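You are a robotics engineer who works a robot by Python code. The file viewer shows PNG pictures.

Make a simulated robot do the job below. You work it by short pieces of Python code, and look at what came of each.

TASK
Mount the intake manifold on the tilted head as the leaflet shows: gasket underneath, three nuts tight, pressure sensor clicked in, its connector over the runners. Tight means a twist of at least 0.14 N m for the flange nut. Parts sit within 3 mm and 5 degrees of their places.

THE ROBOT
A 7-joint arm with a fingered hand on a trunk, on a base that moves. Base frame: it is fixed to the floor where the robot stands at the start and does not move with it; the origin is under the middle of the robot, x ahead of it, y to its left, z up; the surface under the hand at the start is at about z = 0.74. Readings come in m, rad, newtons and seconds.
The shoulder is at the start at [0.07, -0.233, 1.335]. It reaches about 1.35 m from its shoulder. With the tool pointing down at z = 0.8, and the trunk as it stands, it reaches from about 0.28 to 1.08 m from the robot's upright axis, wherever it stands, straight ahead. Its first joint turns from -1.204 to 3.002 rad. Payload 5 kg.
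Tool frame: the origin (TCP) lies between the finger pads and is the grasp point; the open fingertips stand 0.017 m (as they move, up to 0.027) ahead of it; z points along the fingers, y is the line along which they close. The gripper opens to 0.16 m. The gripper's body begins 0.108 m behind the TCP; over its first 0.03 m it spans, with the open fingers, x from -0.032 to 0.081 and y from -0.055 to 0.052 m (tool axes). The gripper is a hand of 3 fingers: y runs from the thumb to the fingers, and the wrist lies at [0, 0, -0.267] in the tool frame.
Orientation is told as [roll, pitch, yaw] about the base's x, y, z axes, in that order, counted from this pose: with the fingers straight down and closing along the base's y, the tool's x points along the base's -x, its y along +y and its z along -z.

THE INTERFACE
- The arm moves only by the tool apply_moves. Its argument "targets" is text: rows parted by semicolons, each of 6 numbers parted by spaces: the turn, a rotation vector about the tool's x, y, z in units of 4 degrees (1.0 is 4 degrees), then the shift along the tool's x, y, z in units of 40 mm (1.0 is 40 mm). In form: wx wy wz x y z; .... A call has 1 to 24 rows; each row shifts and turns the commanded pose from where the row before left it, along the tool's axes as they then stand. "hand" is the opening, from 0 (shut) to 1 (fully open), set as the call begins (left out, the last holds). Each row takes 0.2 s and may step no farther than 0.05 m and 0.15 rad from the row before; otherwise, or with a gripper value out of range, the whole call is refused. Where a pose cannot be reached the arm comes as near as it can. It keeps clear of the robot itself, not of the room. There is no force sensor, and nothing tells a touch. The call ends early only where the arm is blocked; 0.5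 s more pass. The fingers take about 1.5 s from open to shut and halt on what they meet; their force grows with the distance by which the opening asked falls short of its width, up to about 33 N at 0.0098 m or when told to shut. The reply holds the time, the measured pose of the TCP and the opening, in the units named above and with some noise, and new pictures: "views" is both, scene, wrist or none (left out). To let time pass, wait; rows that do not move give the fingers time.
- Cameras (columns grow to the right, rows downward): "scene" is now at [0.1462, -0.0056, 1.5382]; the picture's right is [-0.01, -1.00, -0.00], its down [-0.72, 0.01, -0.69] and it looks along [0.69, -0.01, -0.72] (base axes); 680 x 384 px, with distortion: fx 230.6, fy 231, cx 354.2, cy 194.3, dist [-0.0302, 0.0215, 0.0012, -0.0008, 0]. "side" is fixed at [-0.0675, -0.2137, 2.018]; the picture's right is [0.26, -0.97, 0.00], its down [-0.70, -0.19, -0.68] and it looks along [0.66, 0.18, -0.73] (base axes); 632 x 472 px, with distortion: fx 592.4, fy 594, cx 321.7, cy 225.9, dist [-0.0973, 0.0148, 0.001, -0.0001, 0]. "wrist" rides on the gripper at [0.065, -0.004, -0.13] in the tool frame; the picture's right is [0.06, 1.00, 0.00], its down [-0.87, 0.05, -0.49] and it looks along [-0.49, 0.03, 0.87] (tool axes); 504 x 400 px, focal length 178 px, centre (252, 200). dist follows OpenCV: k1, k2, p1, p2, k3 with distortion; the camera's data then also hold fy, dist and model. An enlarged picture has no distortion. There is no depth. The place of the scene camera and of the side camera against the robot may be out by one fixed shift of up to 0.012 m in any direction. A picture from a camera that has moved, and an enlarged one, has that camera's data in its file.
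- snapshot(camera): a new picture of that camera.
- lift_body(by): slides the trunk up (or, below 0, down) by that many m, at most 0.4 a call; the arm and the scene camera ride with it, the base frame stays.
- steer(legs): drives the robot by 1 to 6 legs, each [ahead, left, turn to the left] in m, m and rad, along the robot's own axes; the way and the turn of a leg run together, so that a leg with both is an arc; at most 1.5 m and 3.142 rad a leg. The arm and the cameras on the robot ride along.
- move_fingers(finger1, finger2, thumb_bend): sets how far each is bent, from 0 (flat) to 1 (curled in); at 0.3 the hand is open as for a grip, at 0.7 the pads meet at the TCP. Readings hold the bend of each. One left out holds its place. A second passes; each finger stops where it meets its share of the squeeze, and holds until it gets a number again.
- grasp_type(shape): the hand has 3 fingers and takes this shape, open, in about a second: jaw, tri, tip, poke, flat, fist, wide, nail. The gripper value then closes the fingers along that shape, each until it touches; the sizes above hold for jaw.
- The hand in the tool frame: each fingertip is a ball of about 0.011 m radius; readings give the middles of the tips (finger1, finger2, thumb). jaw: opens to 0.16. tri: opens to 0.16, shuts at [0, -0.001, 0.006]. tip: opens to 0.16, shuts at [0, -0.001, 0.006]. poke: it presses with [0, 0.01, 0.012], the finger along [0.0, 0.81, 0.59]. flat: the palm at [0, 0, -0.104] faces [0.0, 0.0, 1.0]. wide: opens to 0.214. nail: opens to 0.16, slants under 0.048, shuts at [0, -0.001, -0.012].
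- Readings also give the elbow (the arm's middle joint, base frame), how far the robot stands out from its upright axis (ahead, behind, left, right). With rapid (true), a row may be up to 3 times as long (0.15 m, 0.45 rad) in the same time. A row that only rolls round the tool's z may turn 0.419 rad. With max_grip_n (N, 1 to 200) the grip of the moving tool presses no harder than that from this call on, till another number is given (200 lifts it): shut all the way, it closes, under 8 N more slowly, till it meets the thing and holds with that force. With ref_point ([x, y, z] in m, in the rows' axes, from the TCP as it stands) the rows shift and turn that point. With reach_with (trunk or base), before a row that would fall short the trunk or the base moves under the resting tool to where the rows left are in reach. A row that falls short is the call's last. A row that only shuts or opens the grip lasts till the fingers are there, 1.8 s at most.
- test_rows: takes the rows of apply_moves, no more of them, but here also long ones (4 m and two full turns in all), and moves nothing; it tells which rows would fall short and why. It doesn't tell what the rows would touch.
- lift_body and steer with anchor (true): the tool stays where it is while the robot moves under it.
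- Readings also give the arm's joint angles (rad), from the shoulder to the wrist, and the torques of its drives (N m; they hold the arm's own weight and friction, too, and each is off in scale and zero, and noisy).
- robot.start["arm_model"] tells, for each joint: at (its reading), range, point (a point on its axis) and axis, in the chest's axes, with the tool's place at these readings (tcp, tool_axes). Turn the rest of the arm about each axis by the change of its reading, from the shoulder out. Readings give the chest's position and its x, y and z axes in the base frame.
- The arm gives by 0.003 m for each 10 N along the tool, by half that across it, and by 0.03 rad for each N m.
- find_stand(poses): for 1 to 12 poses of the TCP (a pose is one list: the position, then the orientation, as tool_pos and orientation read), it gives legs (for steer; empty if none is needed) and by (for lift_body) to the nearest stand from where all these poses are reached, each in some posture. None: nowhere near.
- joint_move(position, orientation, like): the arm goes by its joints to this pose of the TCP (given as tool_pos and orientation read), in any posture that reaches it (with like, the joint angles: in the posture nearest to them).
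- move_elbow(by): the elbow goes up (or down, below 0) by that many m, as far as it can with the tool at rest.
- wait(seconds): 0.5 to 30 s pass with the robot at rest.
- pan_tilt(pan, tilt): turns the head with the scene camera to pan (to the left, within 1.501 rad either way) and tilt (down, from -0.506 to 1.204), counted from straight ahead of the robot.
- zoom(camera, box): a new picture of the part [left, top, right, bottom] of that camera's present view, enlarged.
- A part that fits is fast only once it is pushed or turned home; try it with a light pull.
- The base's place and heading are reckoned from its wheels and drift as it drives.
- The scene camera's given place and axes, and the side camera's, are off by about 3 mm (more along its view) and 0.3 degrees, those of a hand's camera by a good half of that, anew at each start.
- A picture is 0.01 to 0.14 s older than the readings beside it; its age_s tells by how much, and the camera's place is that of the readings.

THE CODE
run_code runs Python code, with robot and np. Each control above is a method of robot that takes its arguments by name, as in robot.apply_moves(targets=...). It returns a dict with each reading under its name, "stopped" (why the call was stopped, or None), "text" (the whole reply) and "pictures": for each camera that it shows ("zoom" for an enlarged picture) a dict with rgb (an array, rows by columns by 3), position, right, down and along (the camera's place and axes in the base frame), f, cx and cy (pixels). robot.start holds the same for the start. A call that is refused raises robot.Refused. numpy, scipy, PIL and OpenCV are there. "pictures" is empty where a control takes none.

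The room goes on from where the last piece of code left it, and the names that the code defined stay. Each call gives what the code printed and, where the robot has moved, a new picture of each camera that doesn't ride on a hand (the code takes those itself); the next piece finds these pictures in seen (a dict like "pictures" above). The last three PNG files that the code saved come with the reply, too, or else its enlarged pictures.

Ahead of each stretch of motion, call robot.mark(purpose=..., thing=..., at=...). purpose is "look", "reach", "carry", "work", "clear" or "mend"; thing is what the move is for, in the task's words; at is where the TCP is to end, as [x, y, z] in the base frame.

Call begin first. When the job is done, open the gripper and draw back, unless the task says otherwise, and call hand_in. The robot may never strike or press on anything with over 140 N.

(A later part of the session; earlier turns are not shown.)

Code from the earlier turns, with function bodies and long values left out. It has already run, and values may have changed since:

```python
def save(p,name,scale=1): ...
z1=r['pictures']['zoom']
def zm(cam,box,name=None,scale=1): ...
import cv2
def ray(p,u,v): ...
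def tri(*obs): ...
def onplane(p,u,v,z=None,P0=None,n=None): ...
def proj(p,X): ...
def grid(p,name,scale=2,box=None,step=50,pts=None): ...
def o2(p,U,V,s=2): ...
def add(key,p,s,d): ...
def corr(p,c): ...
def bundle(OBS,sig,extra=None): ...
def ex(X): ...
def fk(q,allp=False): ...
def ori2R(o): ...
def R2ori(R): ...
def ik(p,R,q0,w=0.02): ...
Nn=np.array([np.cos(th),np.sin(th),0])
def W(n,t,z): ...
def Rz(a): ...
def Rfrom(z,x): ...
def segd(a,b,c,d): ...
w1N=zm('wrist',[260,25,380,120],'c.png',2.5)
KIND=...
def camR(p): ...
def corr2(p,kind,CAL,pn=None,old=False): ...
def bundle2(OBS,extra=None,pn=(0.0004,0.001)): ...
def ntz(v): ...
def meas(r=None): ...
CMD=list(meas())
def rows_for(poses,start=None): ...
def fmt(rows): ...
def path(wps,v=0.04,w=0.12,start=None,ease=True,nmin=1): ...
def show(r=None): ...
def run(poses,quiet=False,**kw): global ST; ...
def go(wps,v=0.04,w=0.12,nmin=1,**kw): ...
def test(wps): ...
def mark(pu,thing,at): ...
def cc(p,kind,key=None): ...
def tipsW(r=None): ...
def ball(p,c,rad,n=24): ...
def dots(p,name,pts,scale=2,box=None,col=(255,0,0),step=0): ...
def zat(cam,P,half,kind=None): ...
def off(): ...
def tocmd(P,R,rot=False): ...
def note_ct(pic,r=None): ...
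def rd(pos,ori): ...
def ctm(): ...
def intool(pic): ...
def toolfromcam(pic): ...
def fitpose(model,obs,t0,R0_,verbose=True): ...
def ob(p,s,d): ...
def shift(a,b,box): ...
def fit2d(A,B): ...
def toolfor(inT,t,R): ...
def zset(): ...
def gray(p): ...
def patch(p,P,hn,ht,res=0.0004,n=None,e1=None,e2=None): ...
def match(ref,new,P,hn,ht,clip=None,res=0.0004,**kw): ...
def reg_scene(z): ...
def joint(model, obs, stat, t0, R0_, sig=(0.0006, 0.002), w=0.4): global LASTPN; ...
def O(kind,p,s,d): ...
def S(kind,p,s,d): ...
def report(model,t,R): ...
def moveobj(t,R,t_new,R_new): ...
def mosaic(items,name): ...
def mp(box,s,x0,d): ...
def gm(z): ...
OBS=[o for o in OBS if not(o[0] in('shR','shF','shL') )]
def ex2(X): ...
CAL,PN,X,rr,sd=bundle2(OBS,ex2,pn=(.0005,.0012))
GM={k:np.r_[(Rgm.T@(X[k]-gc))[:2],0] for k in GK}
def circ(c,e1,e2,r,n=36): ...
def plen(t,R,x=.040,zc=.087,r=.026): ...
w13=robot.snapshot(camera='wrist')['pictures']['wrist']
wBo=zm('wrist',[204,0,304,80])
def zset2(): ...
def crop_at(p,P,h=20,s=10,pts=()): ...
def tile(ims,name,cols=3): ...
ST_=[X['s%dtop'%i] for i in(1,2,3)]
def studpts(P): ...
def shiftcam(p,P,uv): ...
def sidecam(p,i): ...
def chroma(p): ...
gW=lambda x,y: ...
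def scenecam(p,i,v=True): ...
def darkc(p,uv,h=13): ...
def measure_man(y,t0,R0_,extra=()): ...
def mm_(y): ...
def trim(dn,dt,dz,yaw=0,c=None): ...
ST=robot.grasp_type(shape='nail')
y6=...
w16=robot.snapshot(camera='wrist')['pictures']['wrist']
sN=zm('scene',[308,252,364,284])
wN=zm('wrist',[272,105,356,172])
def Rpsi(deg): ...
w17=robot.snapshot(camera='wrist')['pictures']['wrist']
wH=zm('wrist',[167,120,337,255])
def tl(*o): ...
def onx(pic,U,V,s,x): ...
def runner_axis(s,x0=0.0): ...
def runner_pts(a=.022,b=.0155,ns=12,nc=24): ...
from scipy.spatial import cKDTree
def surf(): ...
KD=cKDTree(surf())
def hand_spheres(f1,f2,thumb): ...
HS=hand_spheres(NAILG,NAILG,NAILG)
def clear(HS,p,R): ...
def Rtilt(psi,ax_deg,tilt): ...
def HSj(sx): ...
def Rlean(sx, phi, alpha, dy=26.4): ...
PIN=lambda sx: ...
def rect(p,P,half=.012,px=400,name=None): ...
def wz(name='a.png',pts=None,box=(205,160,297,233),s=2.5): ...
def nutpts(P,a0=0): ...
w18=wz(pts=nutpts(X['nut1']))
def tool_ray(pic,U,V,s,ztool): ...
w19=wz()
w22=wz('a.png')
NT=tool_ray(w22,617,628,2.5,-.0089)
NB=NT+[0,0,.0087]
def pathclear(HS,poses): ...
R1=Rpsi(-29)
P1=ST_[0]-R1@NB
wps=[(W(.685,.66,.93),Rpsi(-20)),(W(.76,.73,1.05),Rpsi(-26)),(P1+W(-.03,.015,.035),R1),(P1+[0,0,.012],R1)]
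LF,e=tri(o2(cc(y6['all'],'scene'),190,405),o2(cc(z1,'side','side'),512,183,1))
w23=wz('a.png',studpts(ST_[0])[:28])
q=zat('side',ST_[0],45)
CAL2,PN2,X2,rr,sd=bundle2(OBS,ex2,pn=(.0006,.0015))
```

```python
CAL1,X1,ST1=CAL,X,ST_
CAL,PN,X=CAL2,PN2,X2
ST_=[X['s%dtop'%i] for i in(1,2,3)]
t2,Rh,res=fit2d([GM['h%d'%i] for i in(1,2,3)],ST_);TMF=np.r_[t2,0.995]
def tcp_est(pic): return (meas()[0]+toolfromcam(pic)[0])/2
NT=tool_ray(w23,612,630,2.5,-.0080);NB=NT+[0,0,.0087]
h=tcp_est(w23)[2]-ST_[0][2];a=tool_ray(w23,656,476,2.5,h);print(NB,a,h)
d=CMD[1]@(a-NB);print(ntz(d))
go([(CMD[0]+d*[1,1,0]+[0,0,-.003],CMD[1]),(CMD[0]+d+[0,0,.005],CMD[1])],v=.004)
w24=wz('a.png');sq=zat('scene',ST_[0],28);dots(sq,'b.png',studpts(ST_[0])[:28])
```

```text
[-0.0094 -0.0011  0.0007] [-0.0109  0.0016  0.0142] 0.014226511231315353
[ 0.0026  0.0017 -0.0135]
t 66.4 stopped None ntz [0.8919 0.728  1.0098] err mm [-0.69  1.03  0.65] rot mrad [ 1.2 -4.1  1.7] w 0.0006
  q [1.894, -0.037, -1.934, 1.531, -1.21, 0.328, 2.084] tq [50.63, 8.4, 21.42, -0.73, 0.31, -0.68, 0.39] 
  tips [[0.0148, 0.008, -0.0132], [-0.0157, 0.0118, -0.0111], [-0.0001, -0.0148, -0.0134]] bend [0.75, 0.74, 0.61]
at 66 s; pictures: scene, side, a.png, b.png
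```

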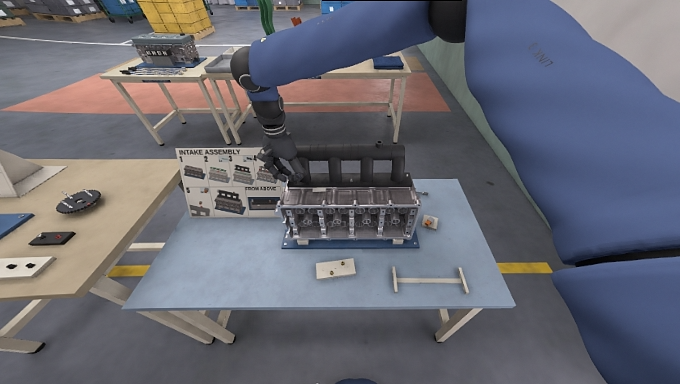

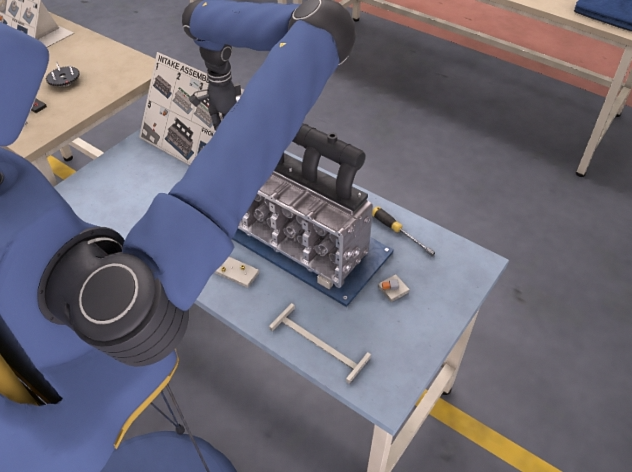

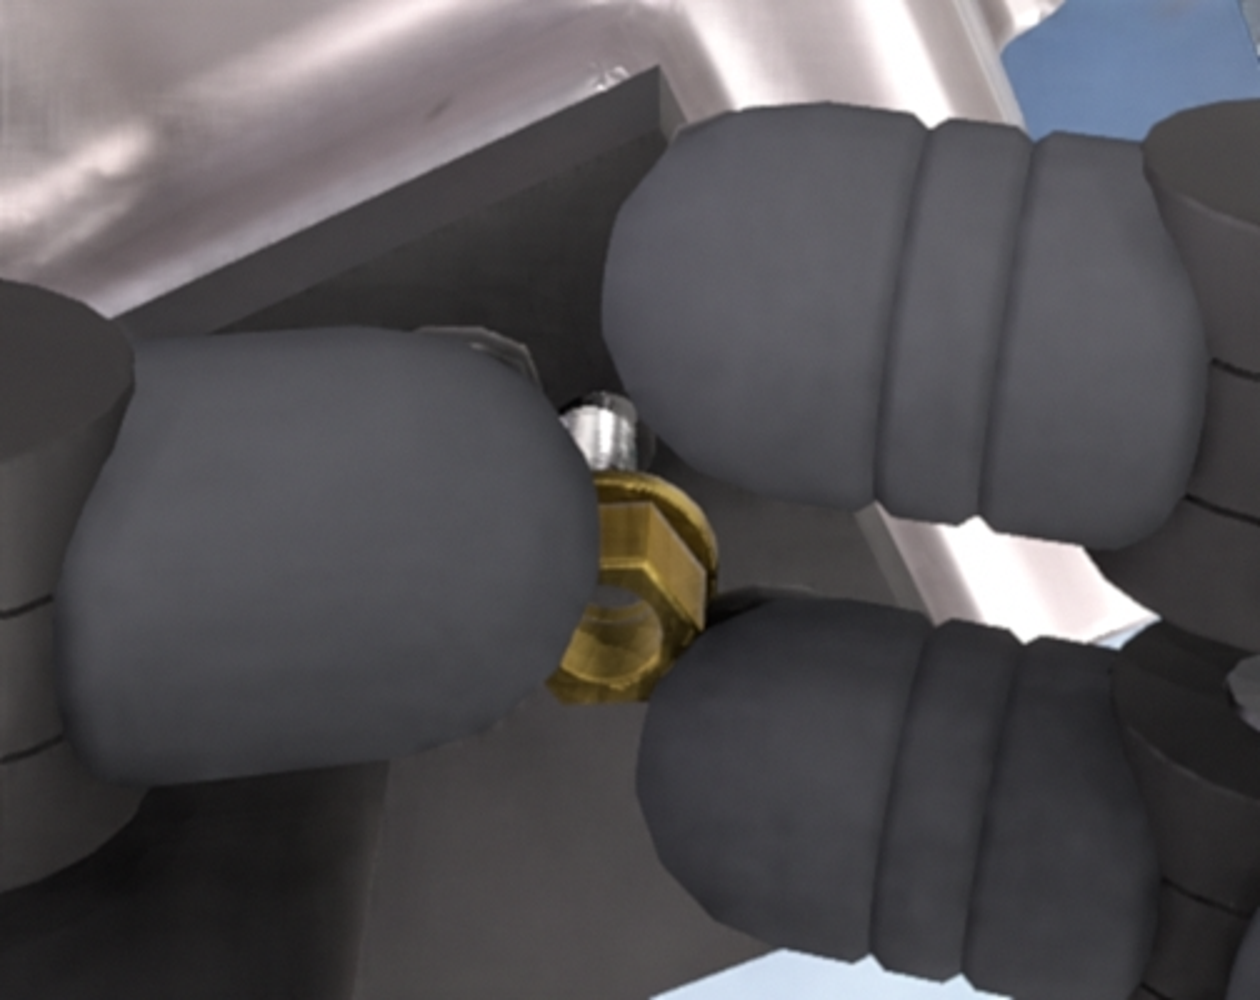

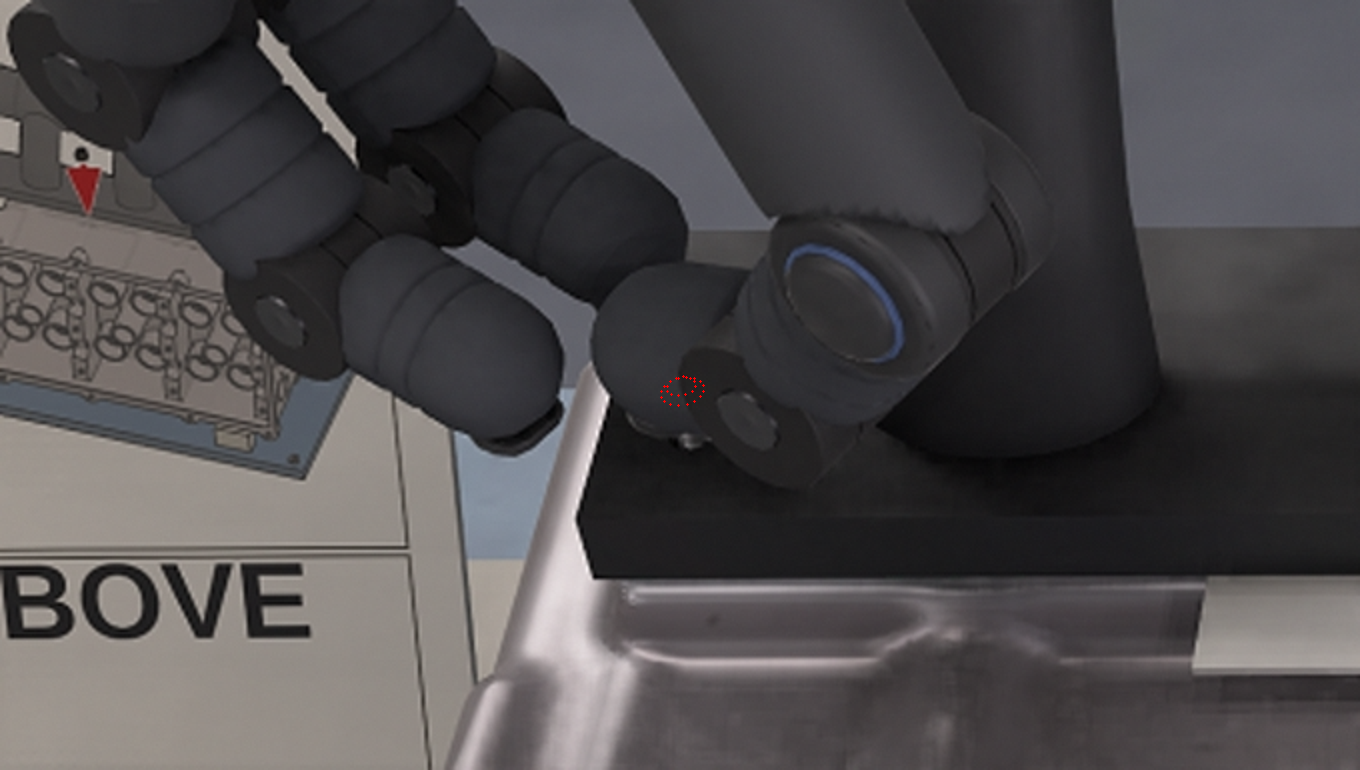

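```python
h2=tcp_est(w24)[2]-ST_[0][2]
c1=tool_ray(w23,720,44,2.5,h+.021);c2=tool_ray(w24,659,65,2.5,h2+.021)
a2=a+c2-c1;print(h2,a2,NB,ntz(CMD[1]@(a2-NB)))
q=intool(w24);ex_,ey_=np.array([1.,0,0]),np.array([0,1.,0])
dots(q,'a.png',circ(a2+[0,0,.0101],ex_,ey_,.003,24)+circ(a2+[0,0,.001],ex_,ey_,.003,24)+circ(NB-[0,0,.0012],ex_,ey_,.0065,40)+circ(NT,ex_,ey_,.0033,24),6,box=(190,130,320,300))
```

```text
0.004936900121872867 [-0.0096 -0.0028  0.0049] [-0.0094 -0.0011  0.0007] [-0.0007 -0.0015 -0.0042]
at 66 s; pictures: a.png
```

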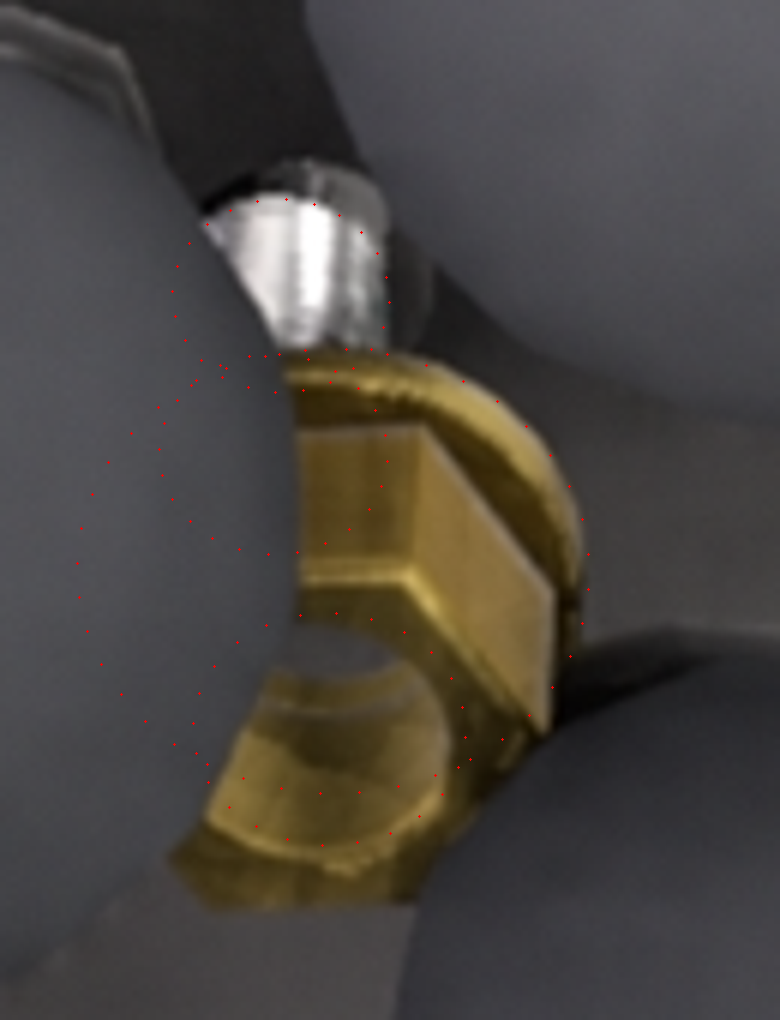

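```python
d=CMD[1]@(a2-NB)*[1,1,0]
run([(CMD[0]+d*.55+[0,0,-.001],CMD[1]),(CMD[0]+d*.55+[0,0,-.002],CMD[1])],views='none')
w25=wz(None)
def track(A,B,uv,h=14,s=25):
    u,v=int(round(uv[0])),int(round(uv[1]));a=gray(A)[v-h:v+h+1,u-h:u+h+1];x0=max(u-h-s,0);y0=max(v-h-s,0);b=gray(B)[y0:v+h+s+1,x0:u+h+s+1]
    M=cv2.matchTemplate(b,a,cv2.TM_CCOEFF_NORMED);_,c,_,(x,y)=cv2.minMaxLoc(M)
    dx=.5*(M[y,x-1]-M[y,x+1])/(M[y,x-1]-2*M[y,x]+M[y,x+1]);dy=.5*(M[y-1,x]-M[y+1,x])/(M[y-1,x]-2*M[y,x]+M[y+1,x])
    return np.array([x0+x+dx+h+uv[0]-u,y0+y+dy+h+uv[1]-v]),c
uv0=np.array([659.5,65.5])/2.5-.5;uv,c=track(w24,w25,uv0);h3=tcp_est(w25)[2]-ST_[0][2]
a3=a2+tool_ray(w25,*uv,1,h3+.021)-c2;print(c,h3,a3,NB,ntz(CMD[1]@(a3-NB)))
def nutview(w,a,name='a.png'): dots(intool(w),name,circ(a+[0,0,.0101],ex_,ey_,.003,24)+circ(a+[0,0,.001],ex_,ey_,.003,24)+circ(NB-[0,0,.0012],ex_,ey_,.0065,40)+circ(NT,ex_,ey_,.0033,24),6,box=(190,130,320,300))
nutview(w25,a3)
```

```text
t 67.1 stopped None ntz [0.8922 0.7255 1.0091] err mm [-0.03 -0.6   1.95] rot mrad [ 1.2 -4.1  1.7] w 0.0006
  q [1.892, -0.033, -1.936, 1.532, -1.208, 0.325, 2.082] tq [50.45, 8.18, 22.15, 0.0, 0.33, -0.6, 0.38] 
  tips [[0.0148, 0.008, -0.0132], [-0.0157, 0.0118, -0.0111], [-0.0001, -0.0148, -0.0134]] bend [0.75, 0.74, 0.61]
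0.9924131035804749 0.0035124589342978574 [-0.0087 -0.0014  0.0035] [-0.0094 -0.0011  0.0007] [-0.0008  0.0002 -0.0028]
at 67 s; pictures: scene, side, a.png
```

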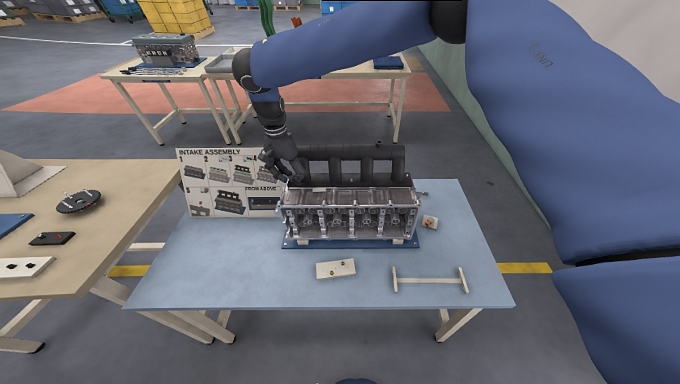

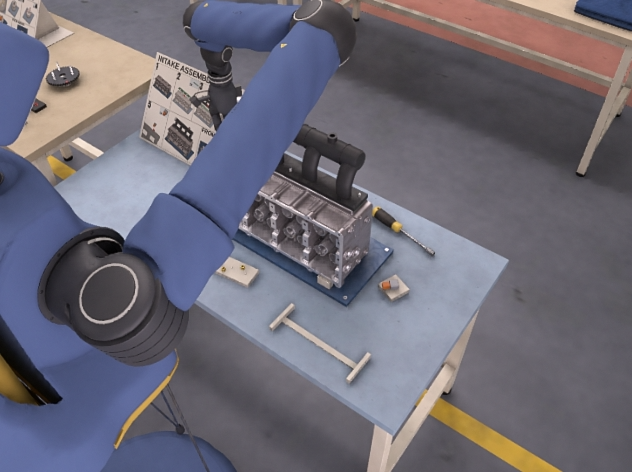

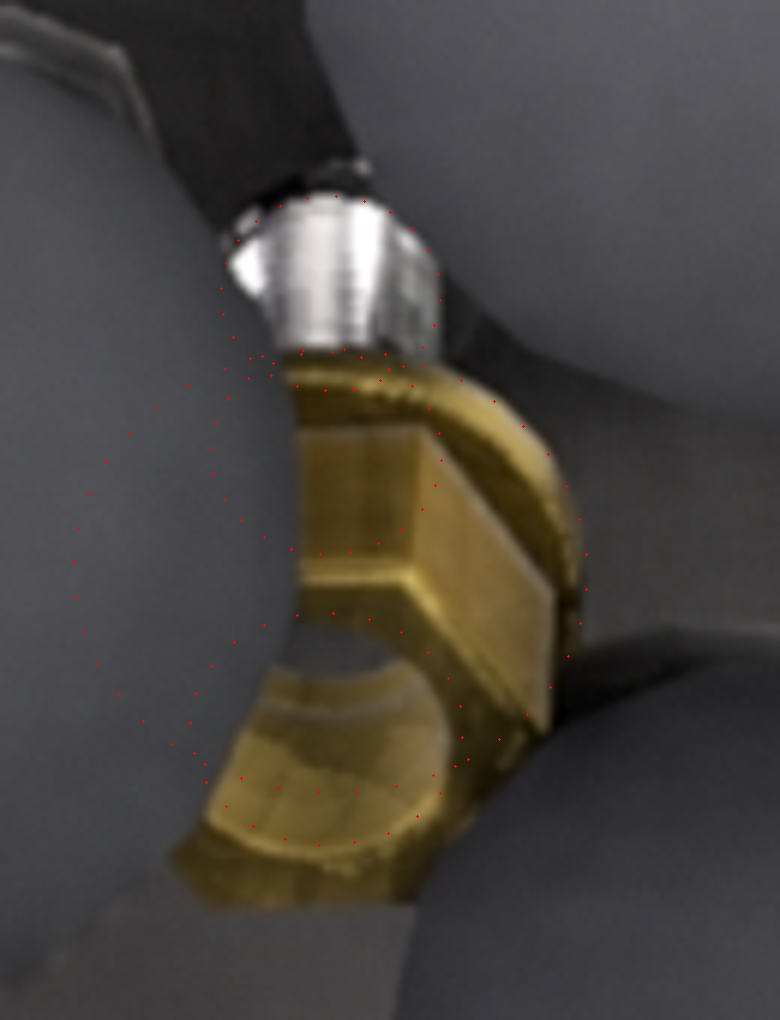

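```python
run([(CMD[0]+W(-.0002,.0001,-z_),CMD[1]) for z_ in(.0012,.0025,.0038,.005)],views='none')
w26=wz(None)
uv,c=track(w24,w26,uv0);h4=tcp_est(w26)[2]-ST_[0][2]
a4=a2+tool_ray(w26,*uv,1,h4+.021)-c2;print(c,h4,a4,NB,ntz(CMD[1]@(a4-NB)))
nutview(w26,a4)
```

```text
t 68.2 stopped None ntz [0.8922 0.7257 1.0033] err mm [ 0.19 -0.47  1.15] rot mrad [ 2.9 -5.   1.7] w 0.0006
  q [1.885, -0.033, -1.936, 1.532, -1.206, 0.319, 2.084] tq [50.67, 6.71, 22.16, -0.76, 0.09, -0.42, 0.32] 
  tips [[0.0148, 0.008, -0.0132], [-0.0157, 0.0118, -0.0111], [-0.0001, -0.0148, -0.0134]] bend [0.75, 0.74, 0.61]
0.9176633954048157 -0.0013613844666866548 [-0.0093 -0.0013 -0.0014] [-0.0094 -0.0011  0.0007] [-0.0001 -0.0001  0.0021]
at 68 s; pictures: scene, side, a.png
```

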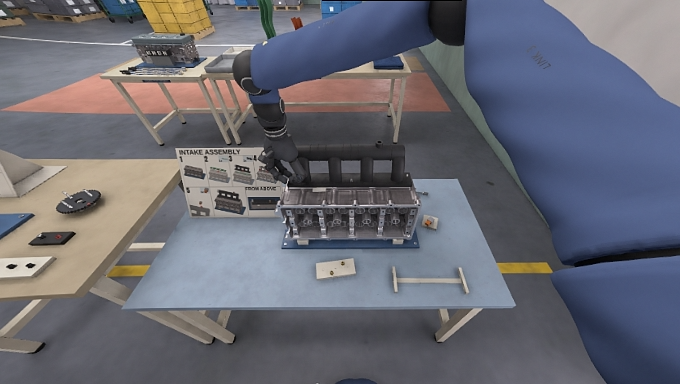

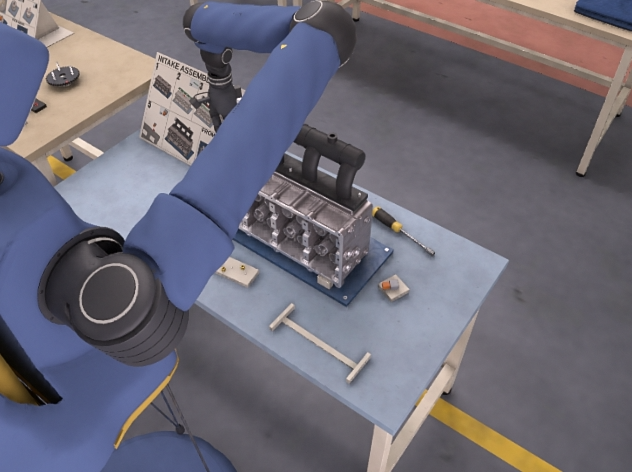

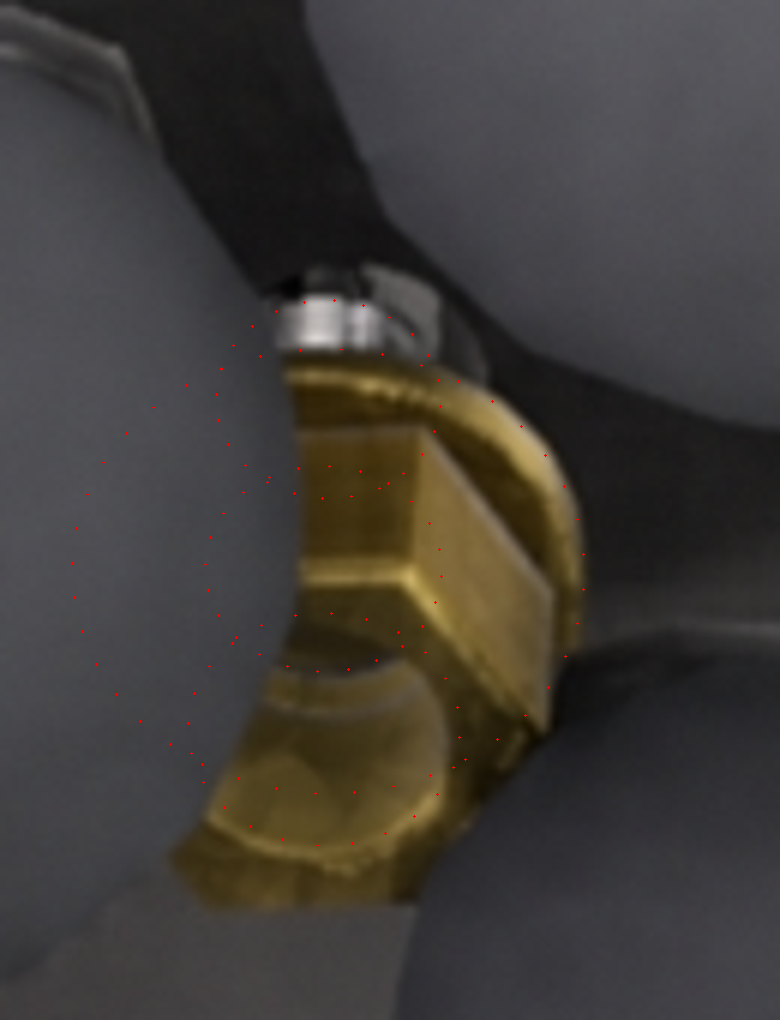

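```python
mark('work','flange nut',CMD[0]-[0,0,.003])
run([(CMD[0]+W(0,0,-z_),CMD[1]) for z_ in(.0012,.0025)],views='none')
w27=wz(None)
uv,c=track(w26,w27,uv);h5=tcp_est(w27)[2]-ST_[0][2]
a5=a2+tool_ray(w27,*uv,1,h5+.021)-c2;print(c,h5,a5,NB,ntz(CMD[1]@(a5-NB)))
nutview(w27,a5);save(w27,'b.png',2)
```

```text
t 68.8 stopped None ntz [0.8915 0.7266 1.0021] err mm [-0.48  0.45  2.45] rot mrad [ 2.8 -7.3 -0.3] w 0.0011
  q [1.881, -0.035, -1.937, 1.532, -1.206, 0.314, 2.086] tq [48.04, 6.28, 20.62, 0.7, 0.01, -0.13, 0.38] 
  tips [[0.0148, 0.008, -0.0132], [-0.015, 0.0109, -0.0119], [-0.0001, -0.0148, -0.0134]] bend [0.75, 0.74, 0.6]
0.8593276739120483 -0.0036128899139633575 [-0.0098 -0.0015 -0.0036] [-0.0094 -0.0011  0.0007] [ 0.0001 -0.0005  0.0043]
at 69 s; pictures: scene, side, a.png, b.png
```

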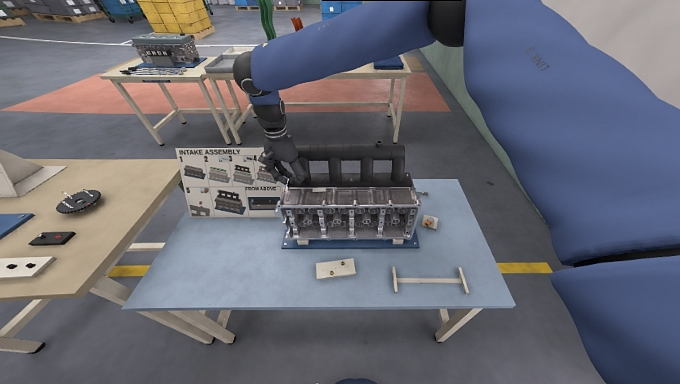

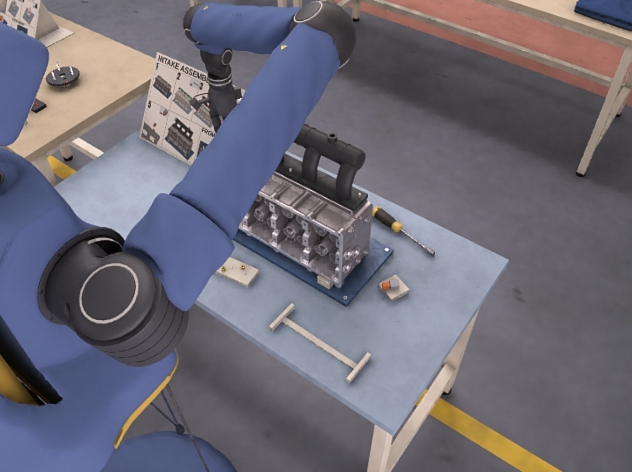

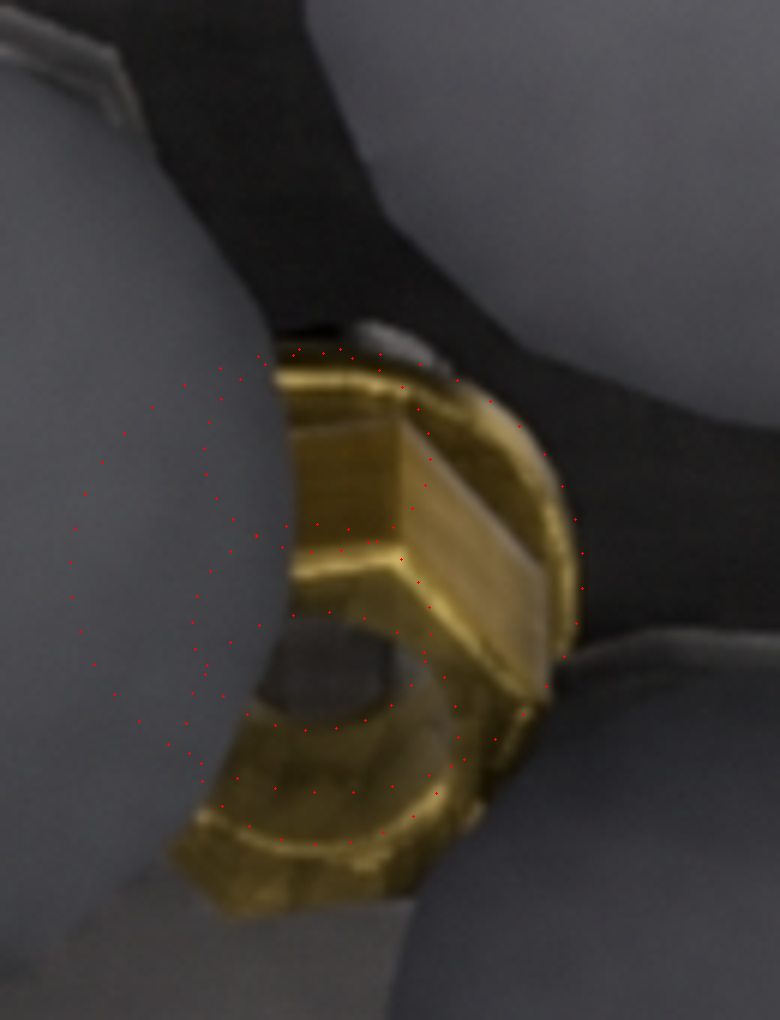

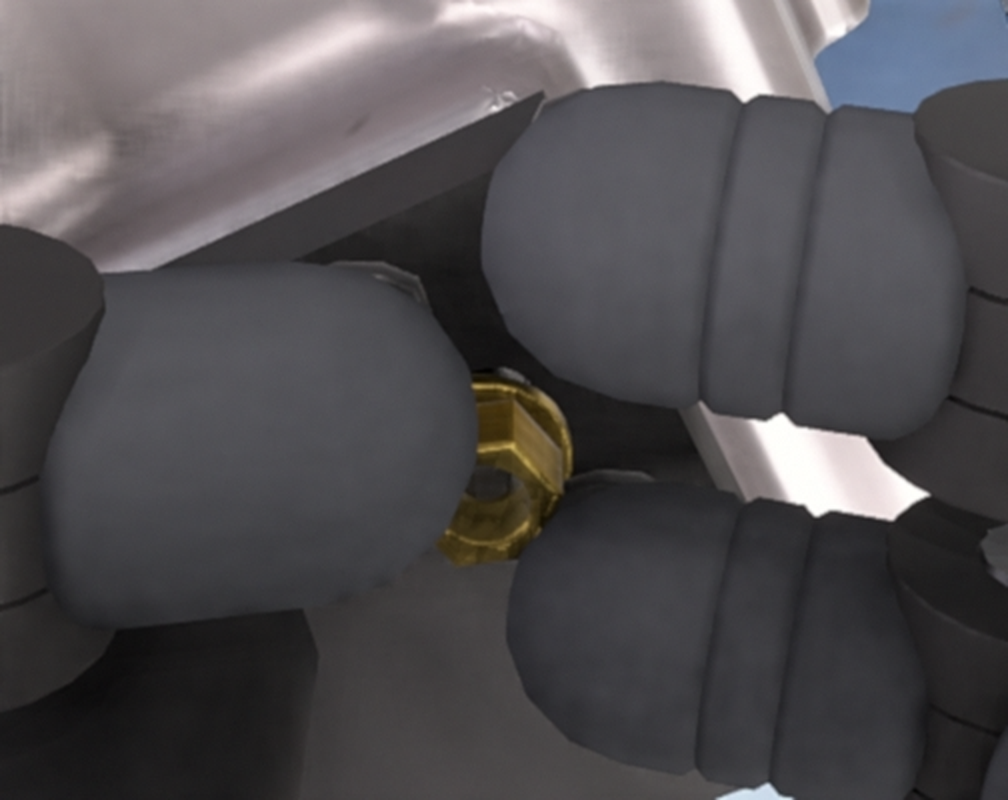

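```python
def HSn(sx,op=0):
    P=[(12+op,-11.5),(36+op,-20),(60+op*.5,-55),(42,-105)];I=[(8.5+op*2,-13),(33+op*2,-20),(58+op,-55),(42,-105)];T_=[(14.5+op,-13),(38.5+op,-21),(61+op*.5,-55),(42,-105)]
    return hand_spheres(P if sx>0 else I,I if sx>0 else P,T_)
def clear2(HS,p,R):
    c=(p+HS[:,:3]@R.T-TMF)@Rh;d,i=KD.query(c);ok=KD.data[i][:,2]>0.002;d=d-HS[:,3];return d[ok].min(),d[~ok].min()
for tilt in(0,6,12,18):
    best=[]
    for sx in(1,-1):
        H0,H1=HSn(sx),HSn(sx,4)
        for psi in range(-130,240,5):
            for ax in (range(180,360,20) if tilt else [0]):
                R=Rtilt(psi,ax,tilt);pl=R@np.array([sx*.5,.866,0])
                if abs(pl[2])>np.sin(np.radians(7)): continue
                p=ST_[2]+[0,0,.0085]-R@[sx*.008,-.001,-.0124]
                best.append((round(float(min(clear2(H0,p+[0,0,.008],R)[0],clear2(H1,p,R)[0])*1e3),1),sx,psi,ax))
    best.sort(reverse=True);print(tilt,best[:4],[b for b in best if -85<b[2]<225][:4])
def chestT(r=None):
    r=r or ST;return np.array(r['chest position']),np.array(r['chest axes']).T
def ikw(p,R,q0=None,w=.02):
    c,A=chestT();return ik(A.T@(p-c),A.T@R,np.array(ST['joint angles']) if q0 is None else np.array(q0),w)
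for psi in(-110,-100,250): print(psi,ikw(ST_[2],Rpsi(psi),np.r_[1.95,.6,-2.05,1.85,-1.2,.2,2.9 if psi<0 else -2.9]))
```

```text
Traceback (most recent call last):
  File "code72", line 16, in <module>
    best.append((round(float(min(clear2(H0,p+[0,0,.008],R)[0],clear2(H1,p,R)[0])*1e3),1),sx,psi,ax))
                                 ~~~~~~^^^^^^^^^^^^^^^^^^^
  File "code72", line 6, in clear2
    c=(p+HS[:,:3]@R.T-TMF)@Rh;d,i=KD.query(c);ok=KD.data[i][:,2]>0.002;d=d-HS[:,3];return d[ok].min(),d[~ok].min()
                                                                                                      ~~~~~~~~~~^^
ValueError: zero-size array to reduction operation minimum which has no identity
at 69 s; pictures: none, as the robot has not moved
```

```python
KDup=cKDTree(KD.data[KD.data[:,2]>0.002]);KDlo=cKDTree(KD.data[KD.data[:,2]<=0.002])
def clear2(HS,p,R):
    c=(p+HS[:,:3]@R.T-TMF)@Rh;return (KDup.query(c)[0]-HS[:,3]).min(),
for tilt in(0,6,12,18):
    best=[]
    for sx in(1,-1):
        H0,H1=HSn(sx),HSn(sx,4)
        for psi in range(-130,240,5):
            for ax in (range(180,360,20) if tilt else [0]):
                R=Rtilt(psi,ax,tilt);pl=R@np.array([sx*.5,.866,0])
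                if abs(pl[2])>np.sin(np.radians(7)): continue
                p=ST_[2]+[0,0,.0085]-R@[sx*.008,-.001,-.0124]
                best.append((round(float(min(clear2(H0,p+[0,0,.008],R)[0],clear2(H1,p,R)[0])*1e3),1),sx,psi,ax))
    best.sort(reverse=True);print(tilt,best[:4],[b for b in best if -85<b[2]<225][:4])
def chestT(r=None):
    r=r or ST;return np.array(r['chest position']),np.array(r['chest axes']).T
print(np.array(ST['chest axes']))
def ikw(p,R,q0=None,w=.02):
    c,A=chestT();return ik(A.T@(p-c),A.T@R,np.array(ST['joint angles']) if q0 is None else np.array(q0),w)
print(ikw(*meas()),ST['joint angles'])
for psi in(-110,-100,250): print(psi,ikw(ST_[2],Rpsi(psi),np.r_[1.95,.6,-2.05,1.85,-1.2,.2,2.9 if psi<0 else -2.9]))
```

```text
0 [(5.5, 1, -115, 0), (5.2, 1, -110, 0), (4.0, 1, -105, 0), (3.0, 1, -100, 0)] [(-1.0, -1, 95, 0), (-1.4, -1, 100, 0), (-2.1, -1, 90, 0), (-3.3, -1, 85, 0)]
6 [(10.3, 1, -100, 280), (10.3, 1, -100, 260), (10.2, 1, -100, 240), (8.9, 1, -100, 220)] [(0.3, -1, 100, 320), (0.3, -1, 100, 300), (0.3, -1, 100, 280), (0.2, -1, 100, 260)]
12 [(10.5, 1, -100, 300), (10.3, 1, -100, 320), (10.3, 1, -100, 280), (10.2, 1, -100, 260)] [(1.5, -1, 105, 280), (1.3, -1, 105, 260), (0.3, 1, -80, 300), (0.3, -1, 100, 280)]
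18 [(10.6, 1, -100, 300), (10.4, 1, -100, 280), (9.7, 1, -95, 300), (9.7, 1, -95, 280)] [(5.5, 1, -80, 320), (4.9, 1, -80, 300), (2.2, -1, 110, 280), (1.4, 1, -75, 320)]
[[ 0.9389 -0.3441 -0.0049]
 [ 0.3441  0.9389  0.001 ]
 [ 0.0043 -0.0026  1.    ]]
(array([ 1.8772, -0.0303, -1.9408,  1.5239, -1.2004,  0.3159,  2.0729]), np.float64(3.3767940253325416e-06)) [1.881, -0.035, -1.937, 1.532, -1.206, 0.314, 2.086]
-110 (array([ 1.7387,  0.6712, -1.7571,  1.7743, -1.4561,  0.1331,  2.992 ]), np.float64(0.13943207738098015))
-100 (array([ 1.9451,  0.6123, -2.0657,  1.8276, -1.2291,  0.2265,  2.932 ]), np.float64(7.456722593257718e-06))
250 (array([ 2.2286,  0.3923, -2.5556,  1.8795, -0.7527,  0.3788, -2.992 ]), np.float64(0.07678064870906523))
at 69 s; pictures: none, as the robot has not moved
```

```python
mark('clear','flange nut',CMD[0]+W(-.04,.015,.04))
p0=CMD[0].copy()
run([(p0+[0,0,.001],CMD[1]),(p0+[0,0,.002],CMD[1]),(p0+[0,0,.002],CMD[1]),(p0+[0,0,.009],CMD[1]),(p0+W(-.006,.003,.02),CMD[1]),(p0+W(-.025,.012,.035),CMD[1])],hand=0.085,views='none')
sq=zat('scene',ST_[0],28);dots(sq,'a.png',studpts(ST_[0])[:12])
w28=wz('b.png',box=(170,100,330,227))
```

```text
t 70.5 stopped None ntz [0.8661 0.74   1.0334] err mm [-0.89  1.76 -1.25] rot mrad [ 0.2 -5.8  0.7] w 0.013
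  q [1.922, -0.044, -1.899, 1.571, -1.229, 0.339, 2.133] tq [48.42, 7.91, 21.77, -1.5, 0.14, -0.4, 0.36] 
  tips [[0.015, 0.0172, -0.0125], [-0.015, 0.0169, -0.0118], [-0.0005, -0.0195, -0.013]] bend [0.72, 0.72, 0.57]
at 70 s; pictures: scene, side, a.png, b.png
```

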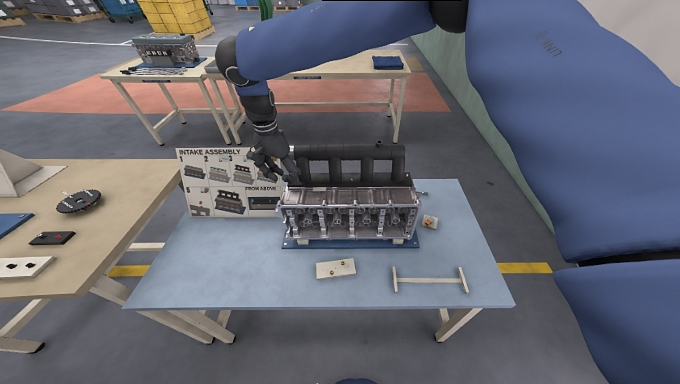

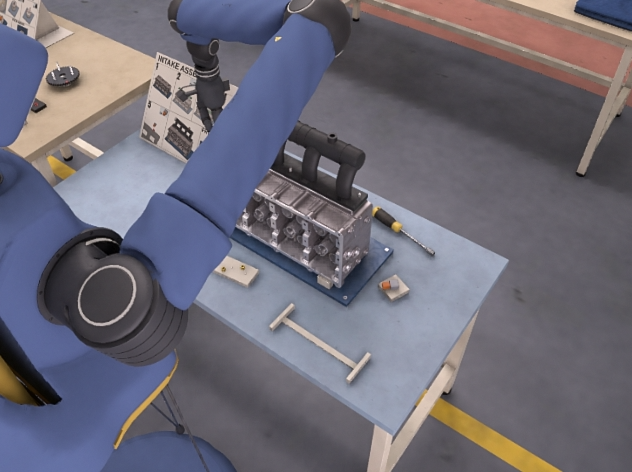

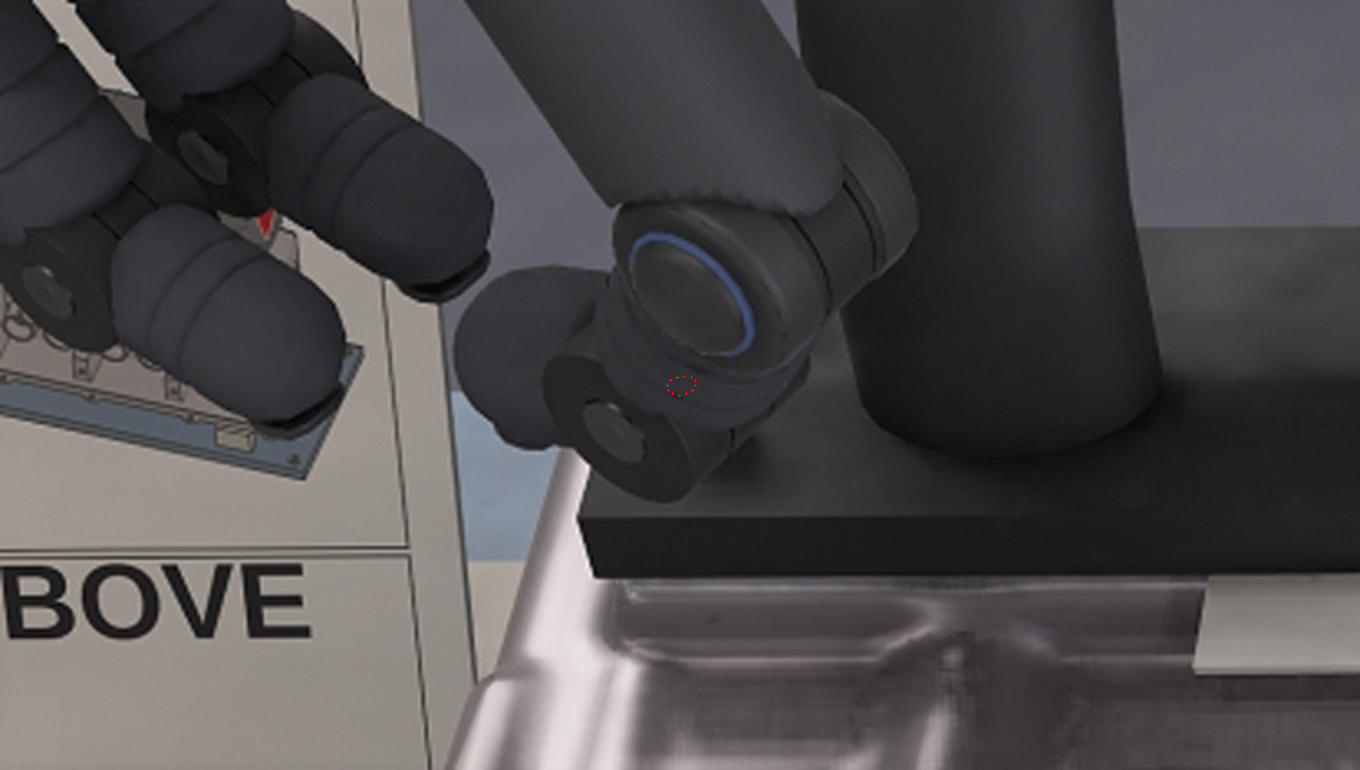

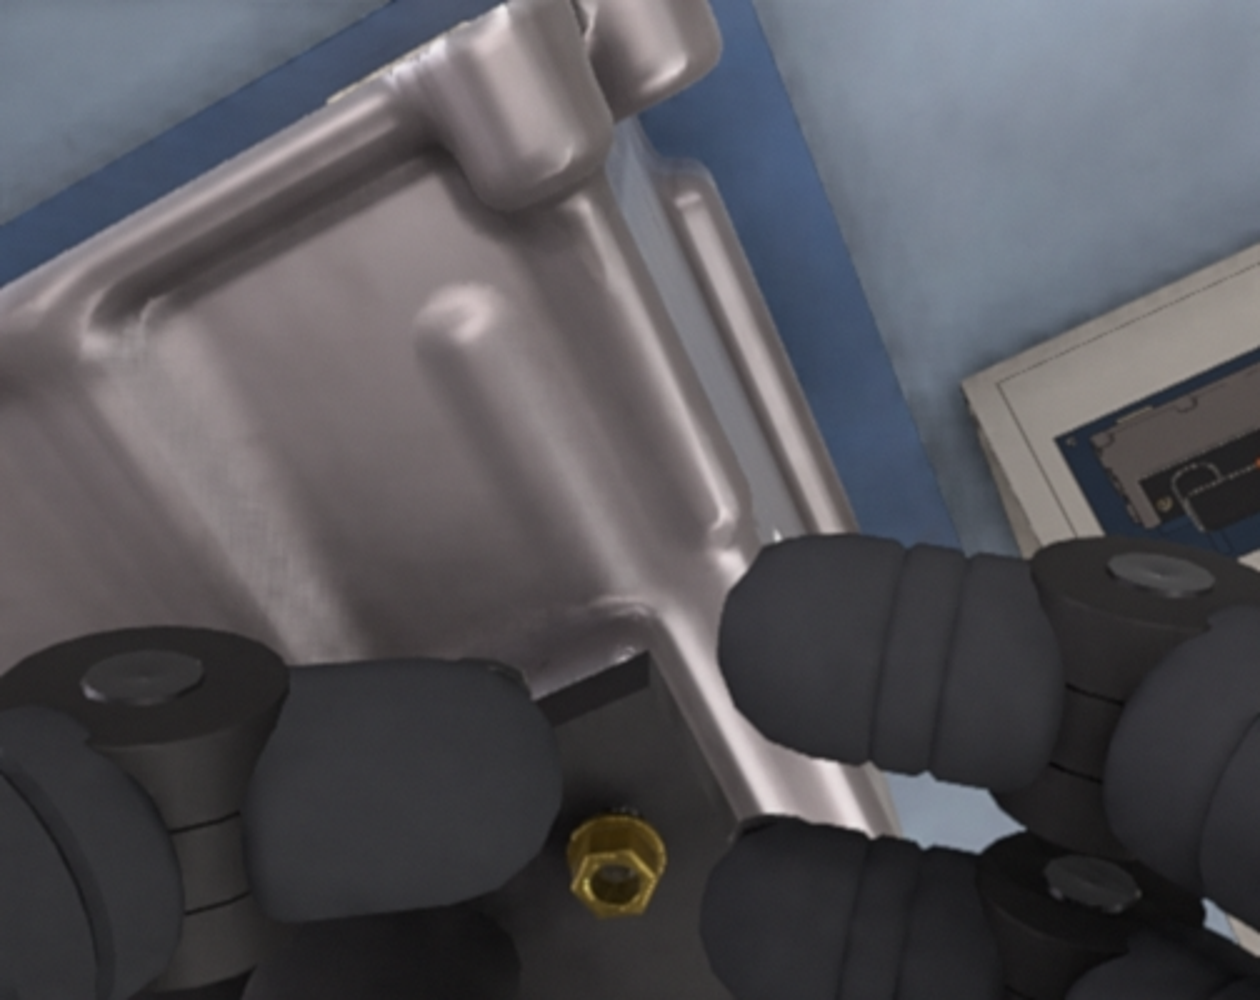

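```python
Rn=Rpsi(-7.6);PINn=np.array([.0073,-.001,0])
Pn=np.r_[X['nut3'][:2],0.755]-Rn@PINn
mark('reach','flange nut',Pn)
wps=[(W(.75,.68,1.045),Rpsi(-22)),(W(.70,.60,.95),Rpsi(-14)),(Pn+W(-.008,.005,.06),Rn),(Pn+[0,0,.012],Rn)]
print(pathclear(HSn(1,4),path(wps,.035)))
go(wps,v=.035)
w29=wz('a.png',nutpts(X['nut3']))
sq=zat('scene',ST_[0],20);save(sq,'b.png',1.5);sN1=sq
```

```text
[33.1 46.3 57.6 60.6 64.6 64.2 58.9 58.2 53.6 53.3 44.3 35.  35.7 43.8 39.9]
t 74.0 stopped None ntz [0.7198 0.5521 0.7686] err mm [-2.51  2.18  1.6 ] rot mrad [0.4 3.  0.2] w 0.013
  q [1.627, 0.197, -2.138, 1.997, -1.038, -0.173, 1.88] tq [46.06, 2.49, 19.85, 7.09, 0.17, -0.48, 0.44] 
  tips [[0.015, 0.0172, -0.0125], [-0.015, 0.0169, -0.0118], [-0.0005, -0.0195, -0.013]] bend [0.72, 0.72, 0.57]
at 74 s; pictures: scene, side, a.png, b.png
```

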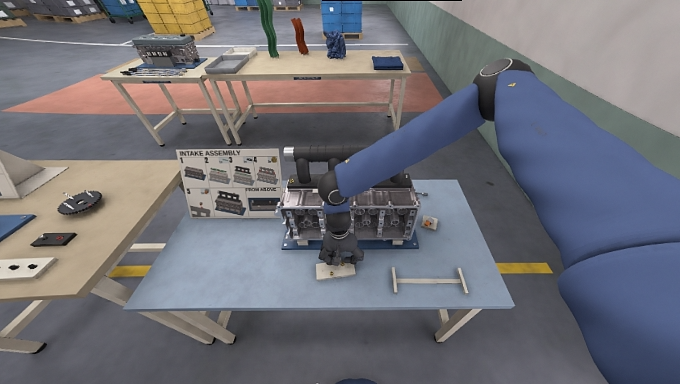

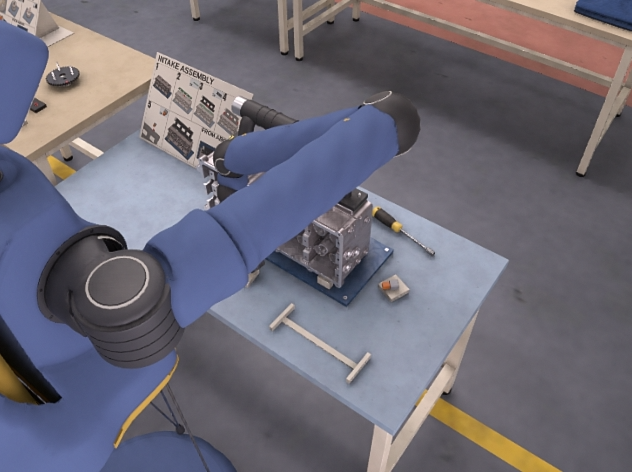

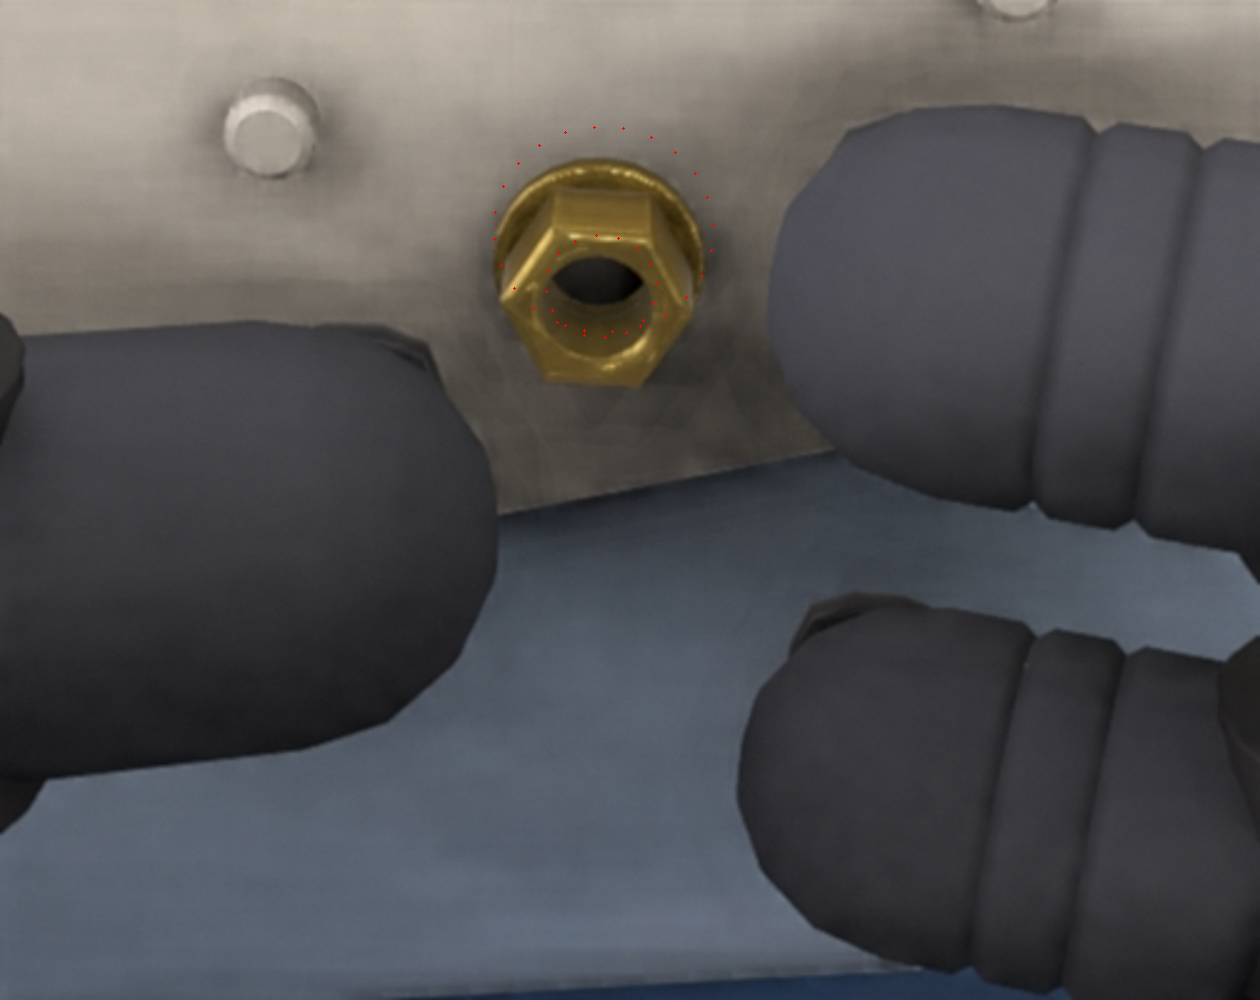

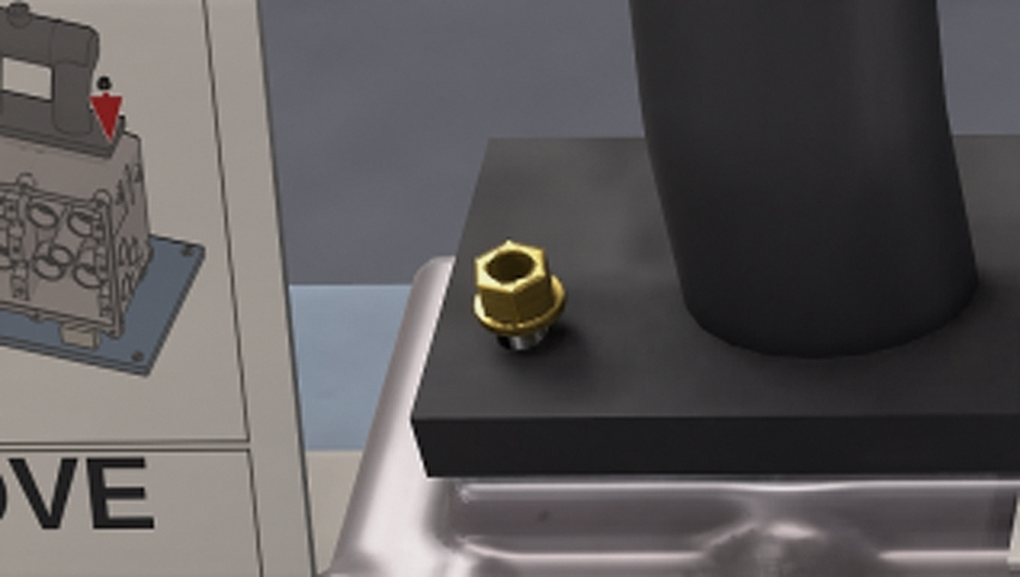

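```python
zc=tcp_est(w29)[2];a=tool_ray(w29,597,307,2.5,zc-0.763);print(zc,a)
q=intool(w29);print('across corners',np.linalg.norm(tool_ray(w29,501,301,2.5,a[2])-tool_ray(w29,693,313,2.5,a[2])),np.linalg.norm(tool_ray(w19,552,617,2.5,-.0077)-tool_ray(w19,750,628,2.5,-.0077)))
e=a[:2]-[.007,-.001];d=CMD[1]@np.r_[e,0];print(ntz(d))
d=d*.7
go([(CMD[0]+d+[0,0,-.004],CMD[1]),(CMD[0]+d+[0,0,0.7548-zc],CMD[1])],v=.005,views='none')
w30=wz()
```

```text
0.7682106984303622 [ 0.0049 -0.0028  0.0052]
across corners 0.011532751873334893 0.011557854329303454
[ 0.0018 -0.002   0.    ]
t 75.2 stopped None ntz [0.7224 0.5497 0.7546] err mm [-1.15  1.15  1.01] rot mrad [1.1 0.9 0.2] w 0.013
  q [1.609, 0.201, -2.147, 1.979, -1.03, -0.187, 1.862] tq [45.78, 1.02, 20.73, 7.23, 0.21, -0.56, 0.39] 
  tips [[0.015, 0.0172, -0.0125], [-0.015, 0.0169, -0.0118], [-0.0005, -0.0195, -0.013]] bend [0.72, 0.72, 0.57]
at 75 s; pictures: scene, side, a.png
```

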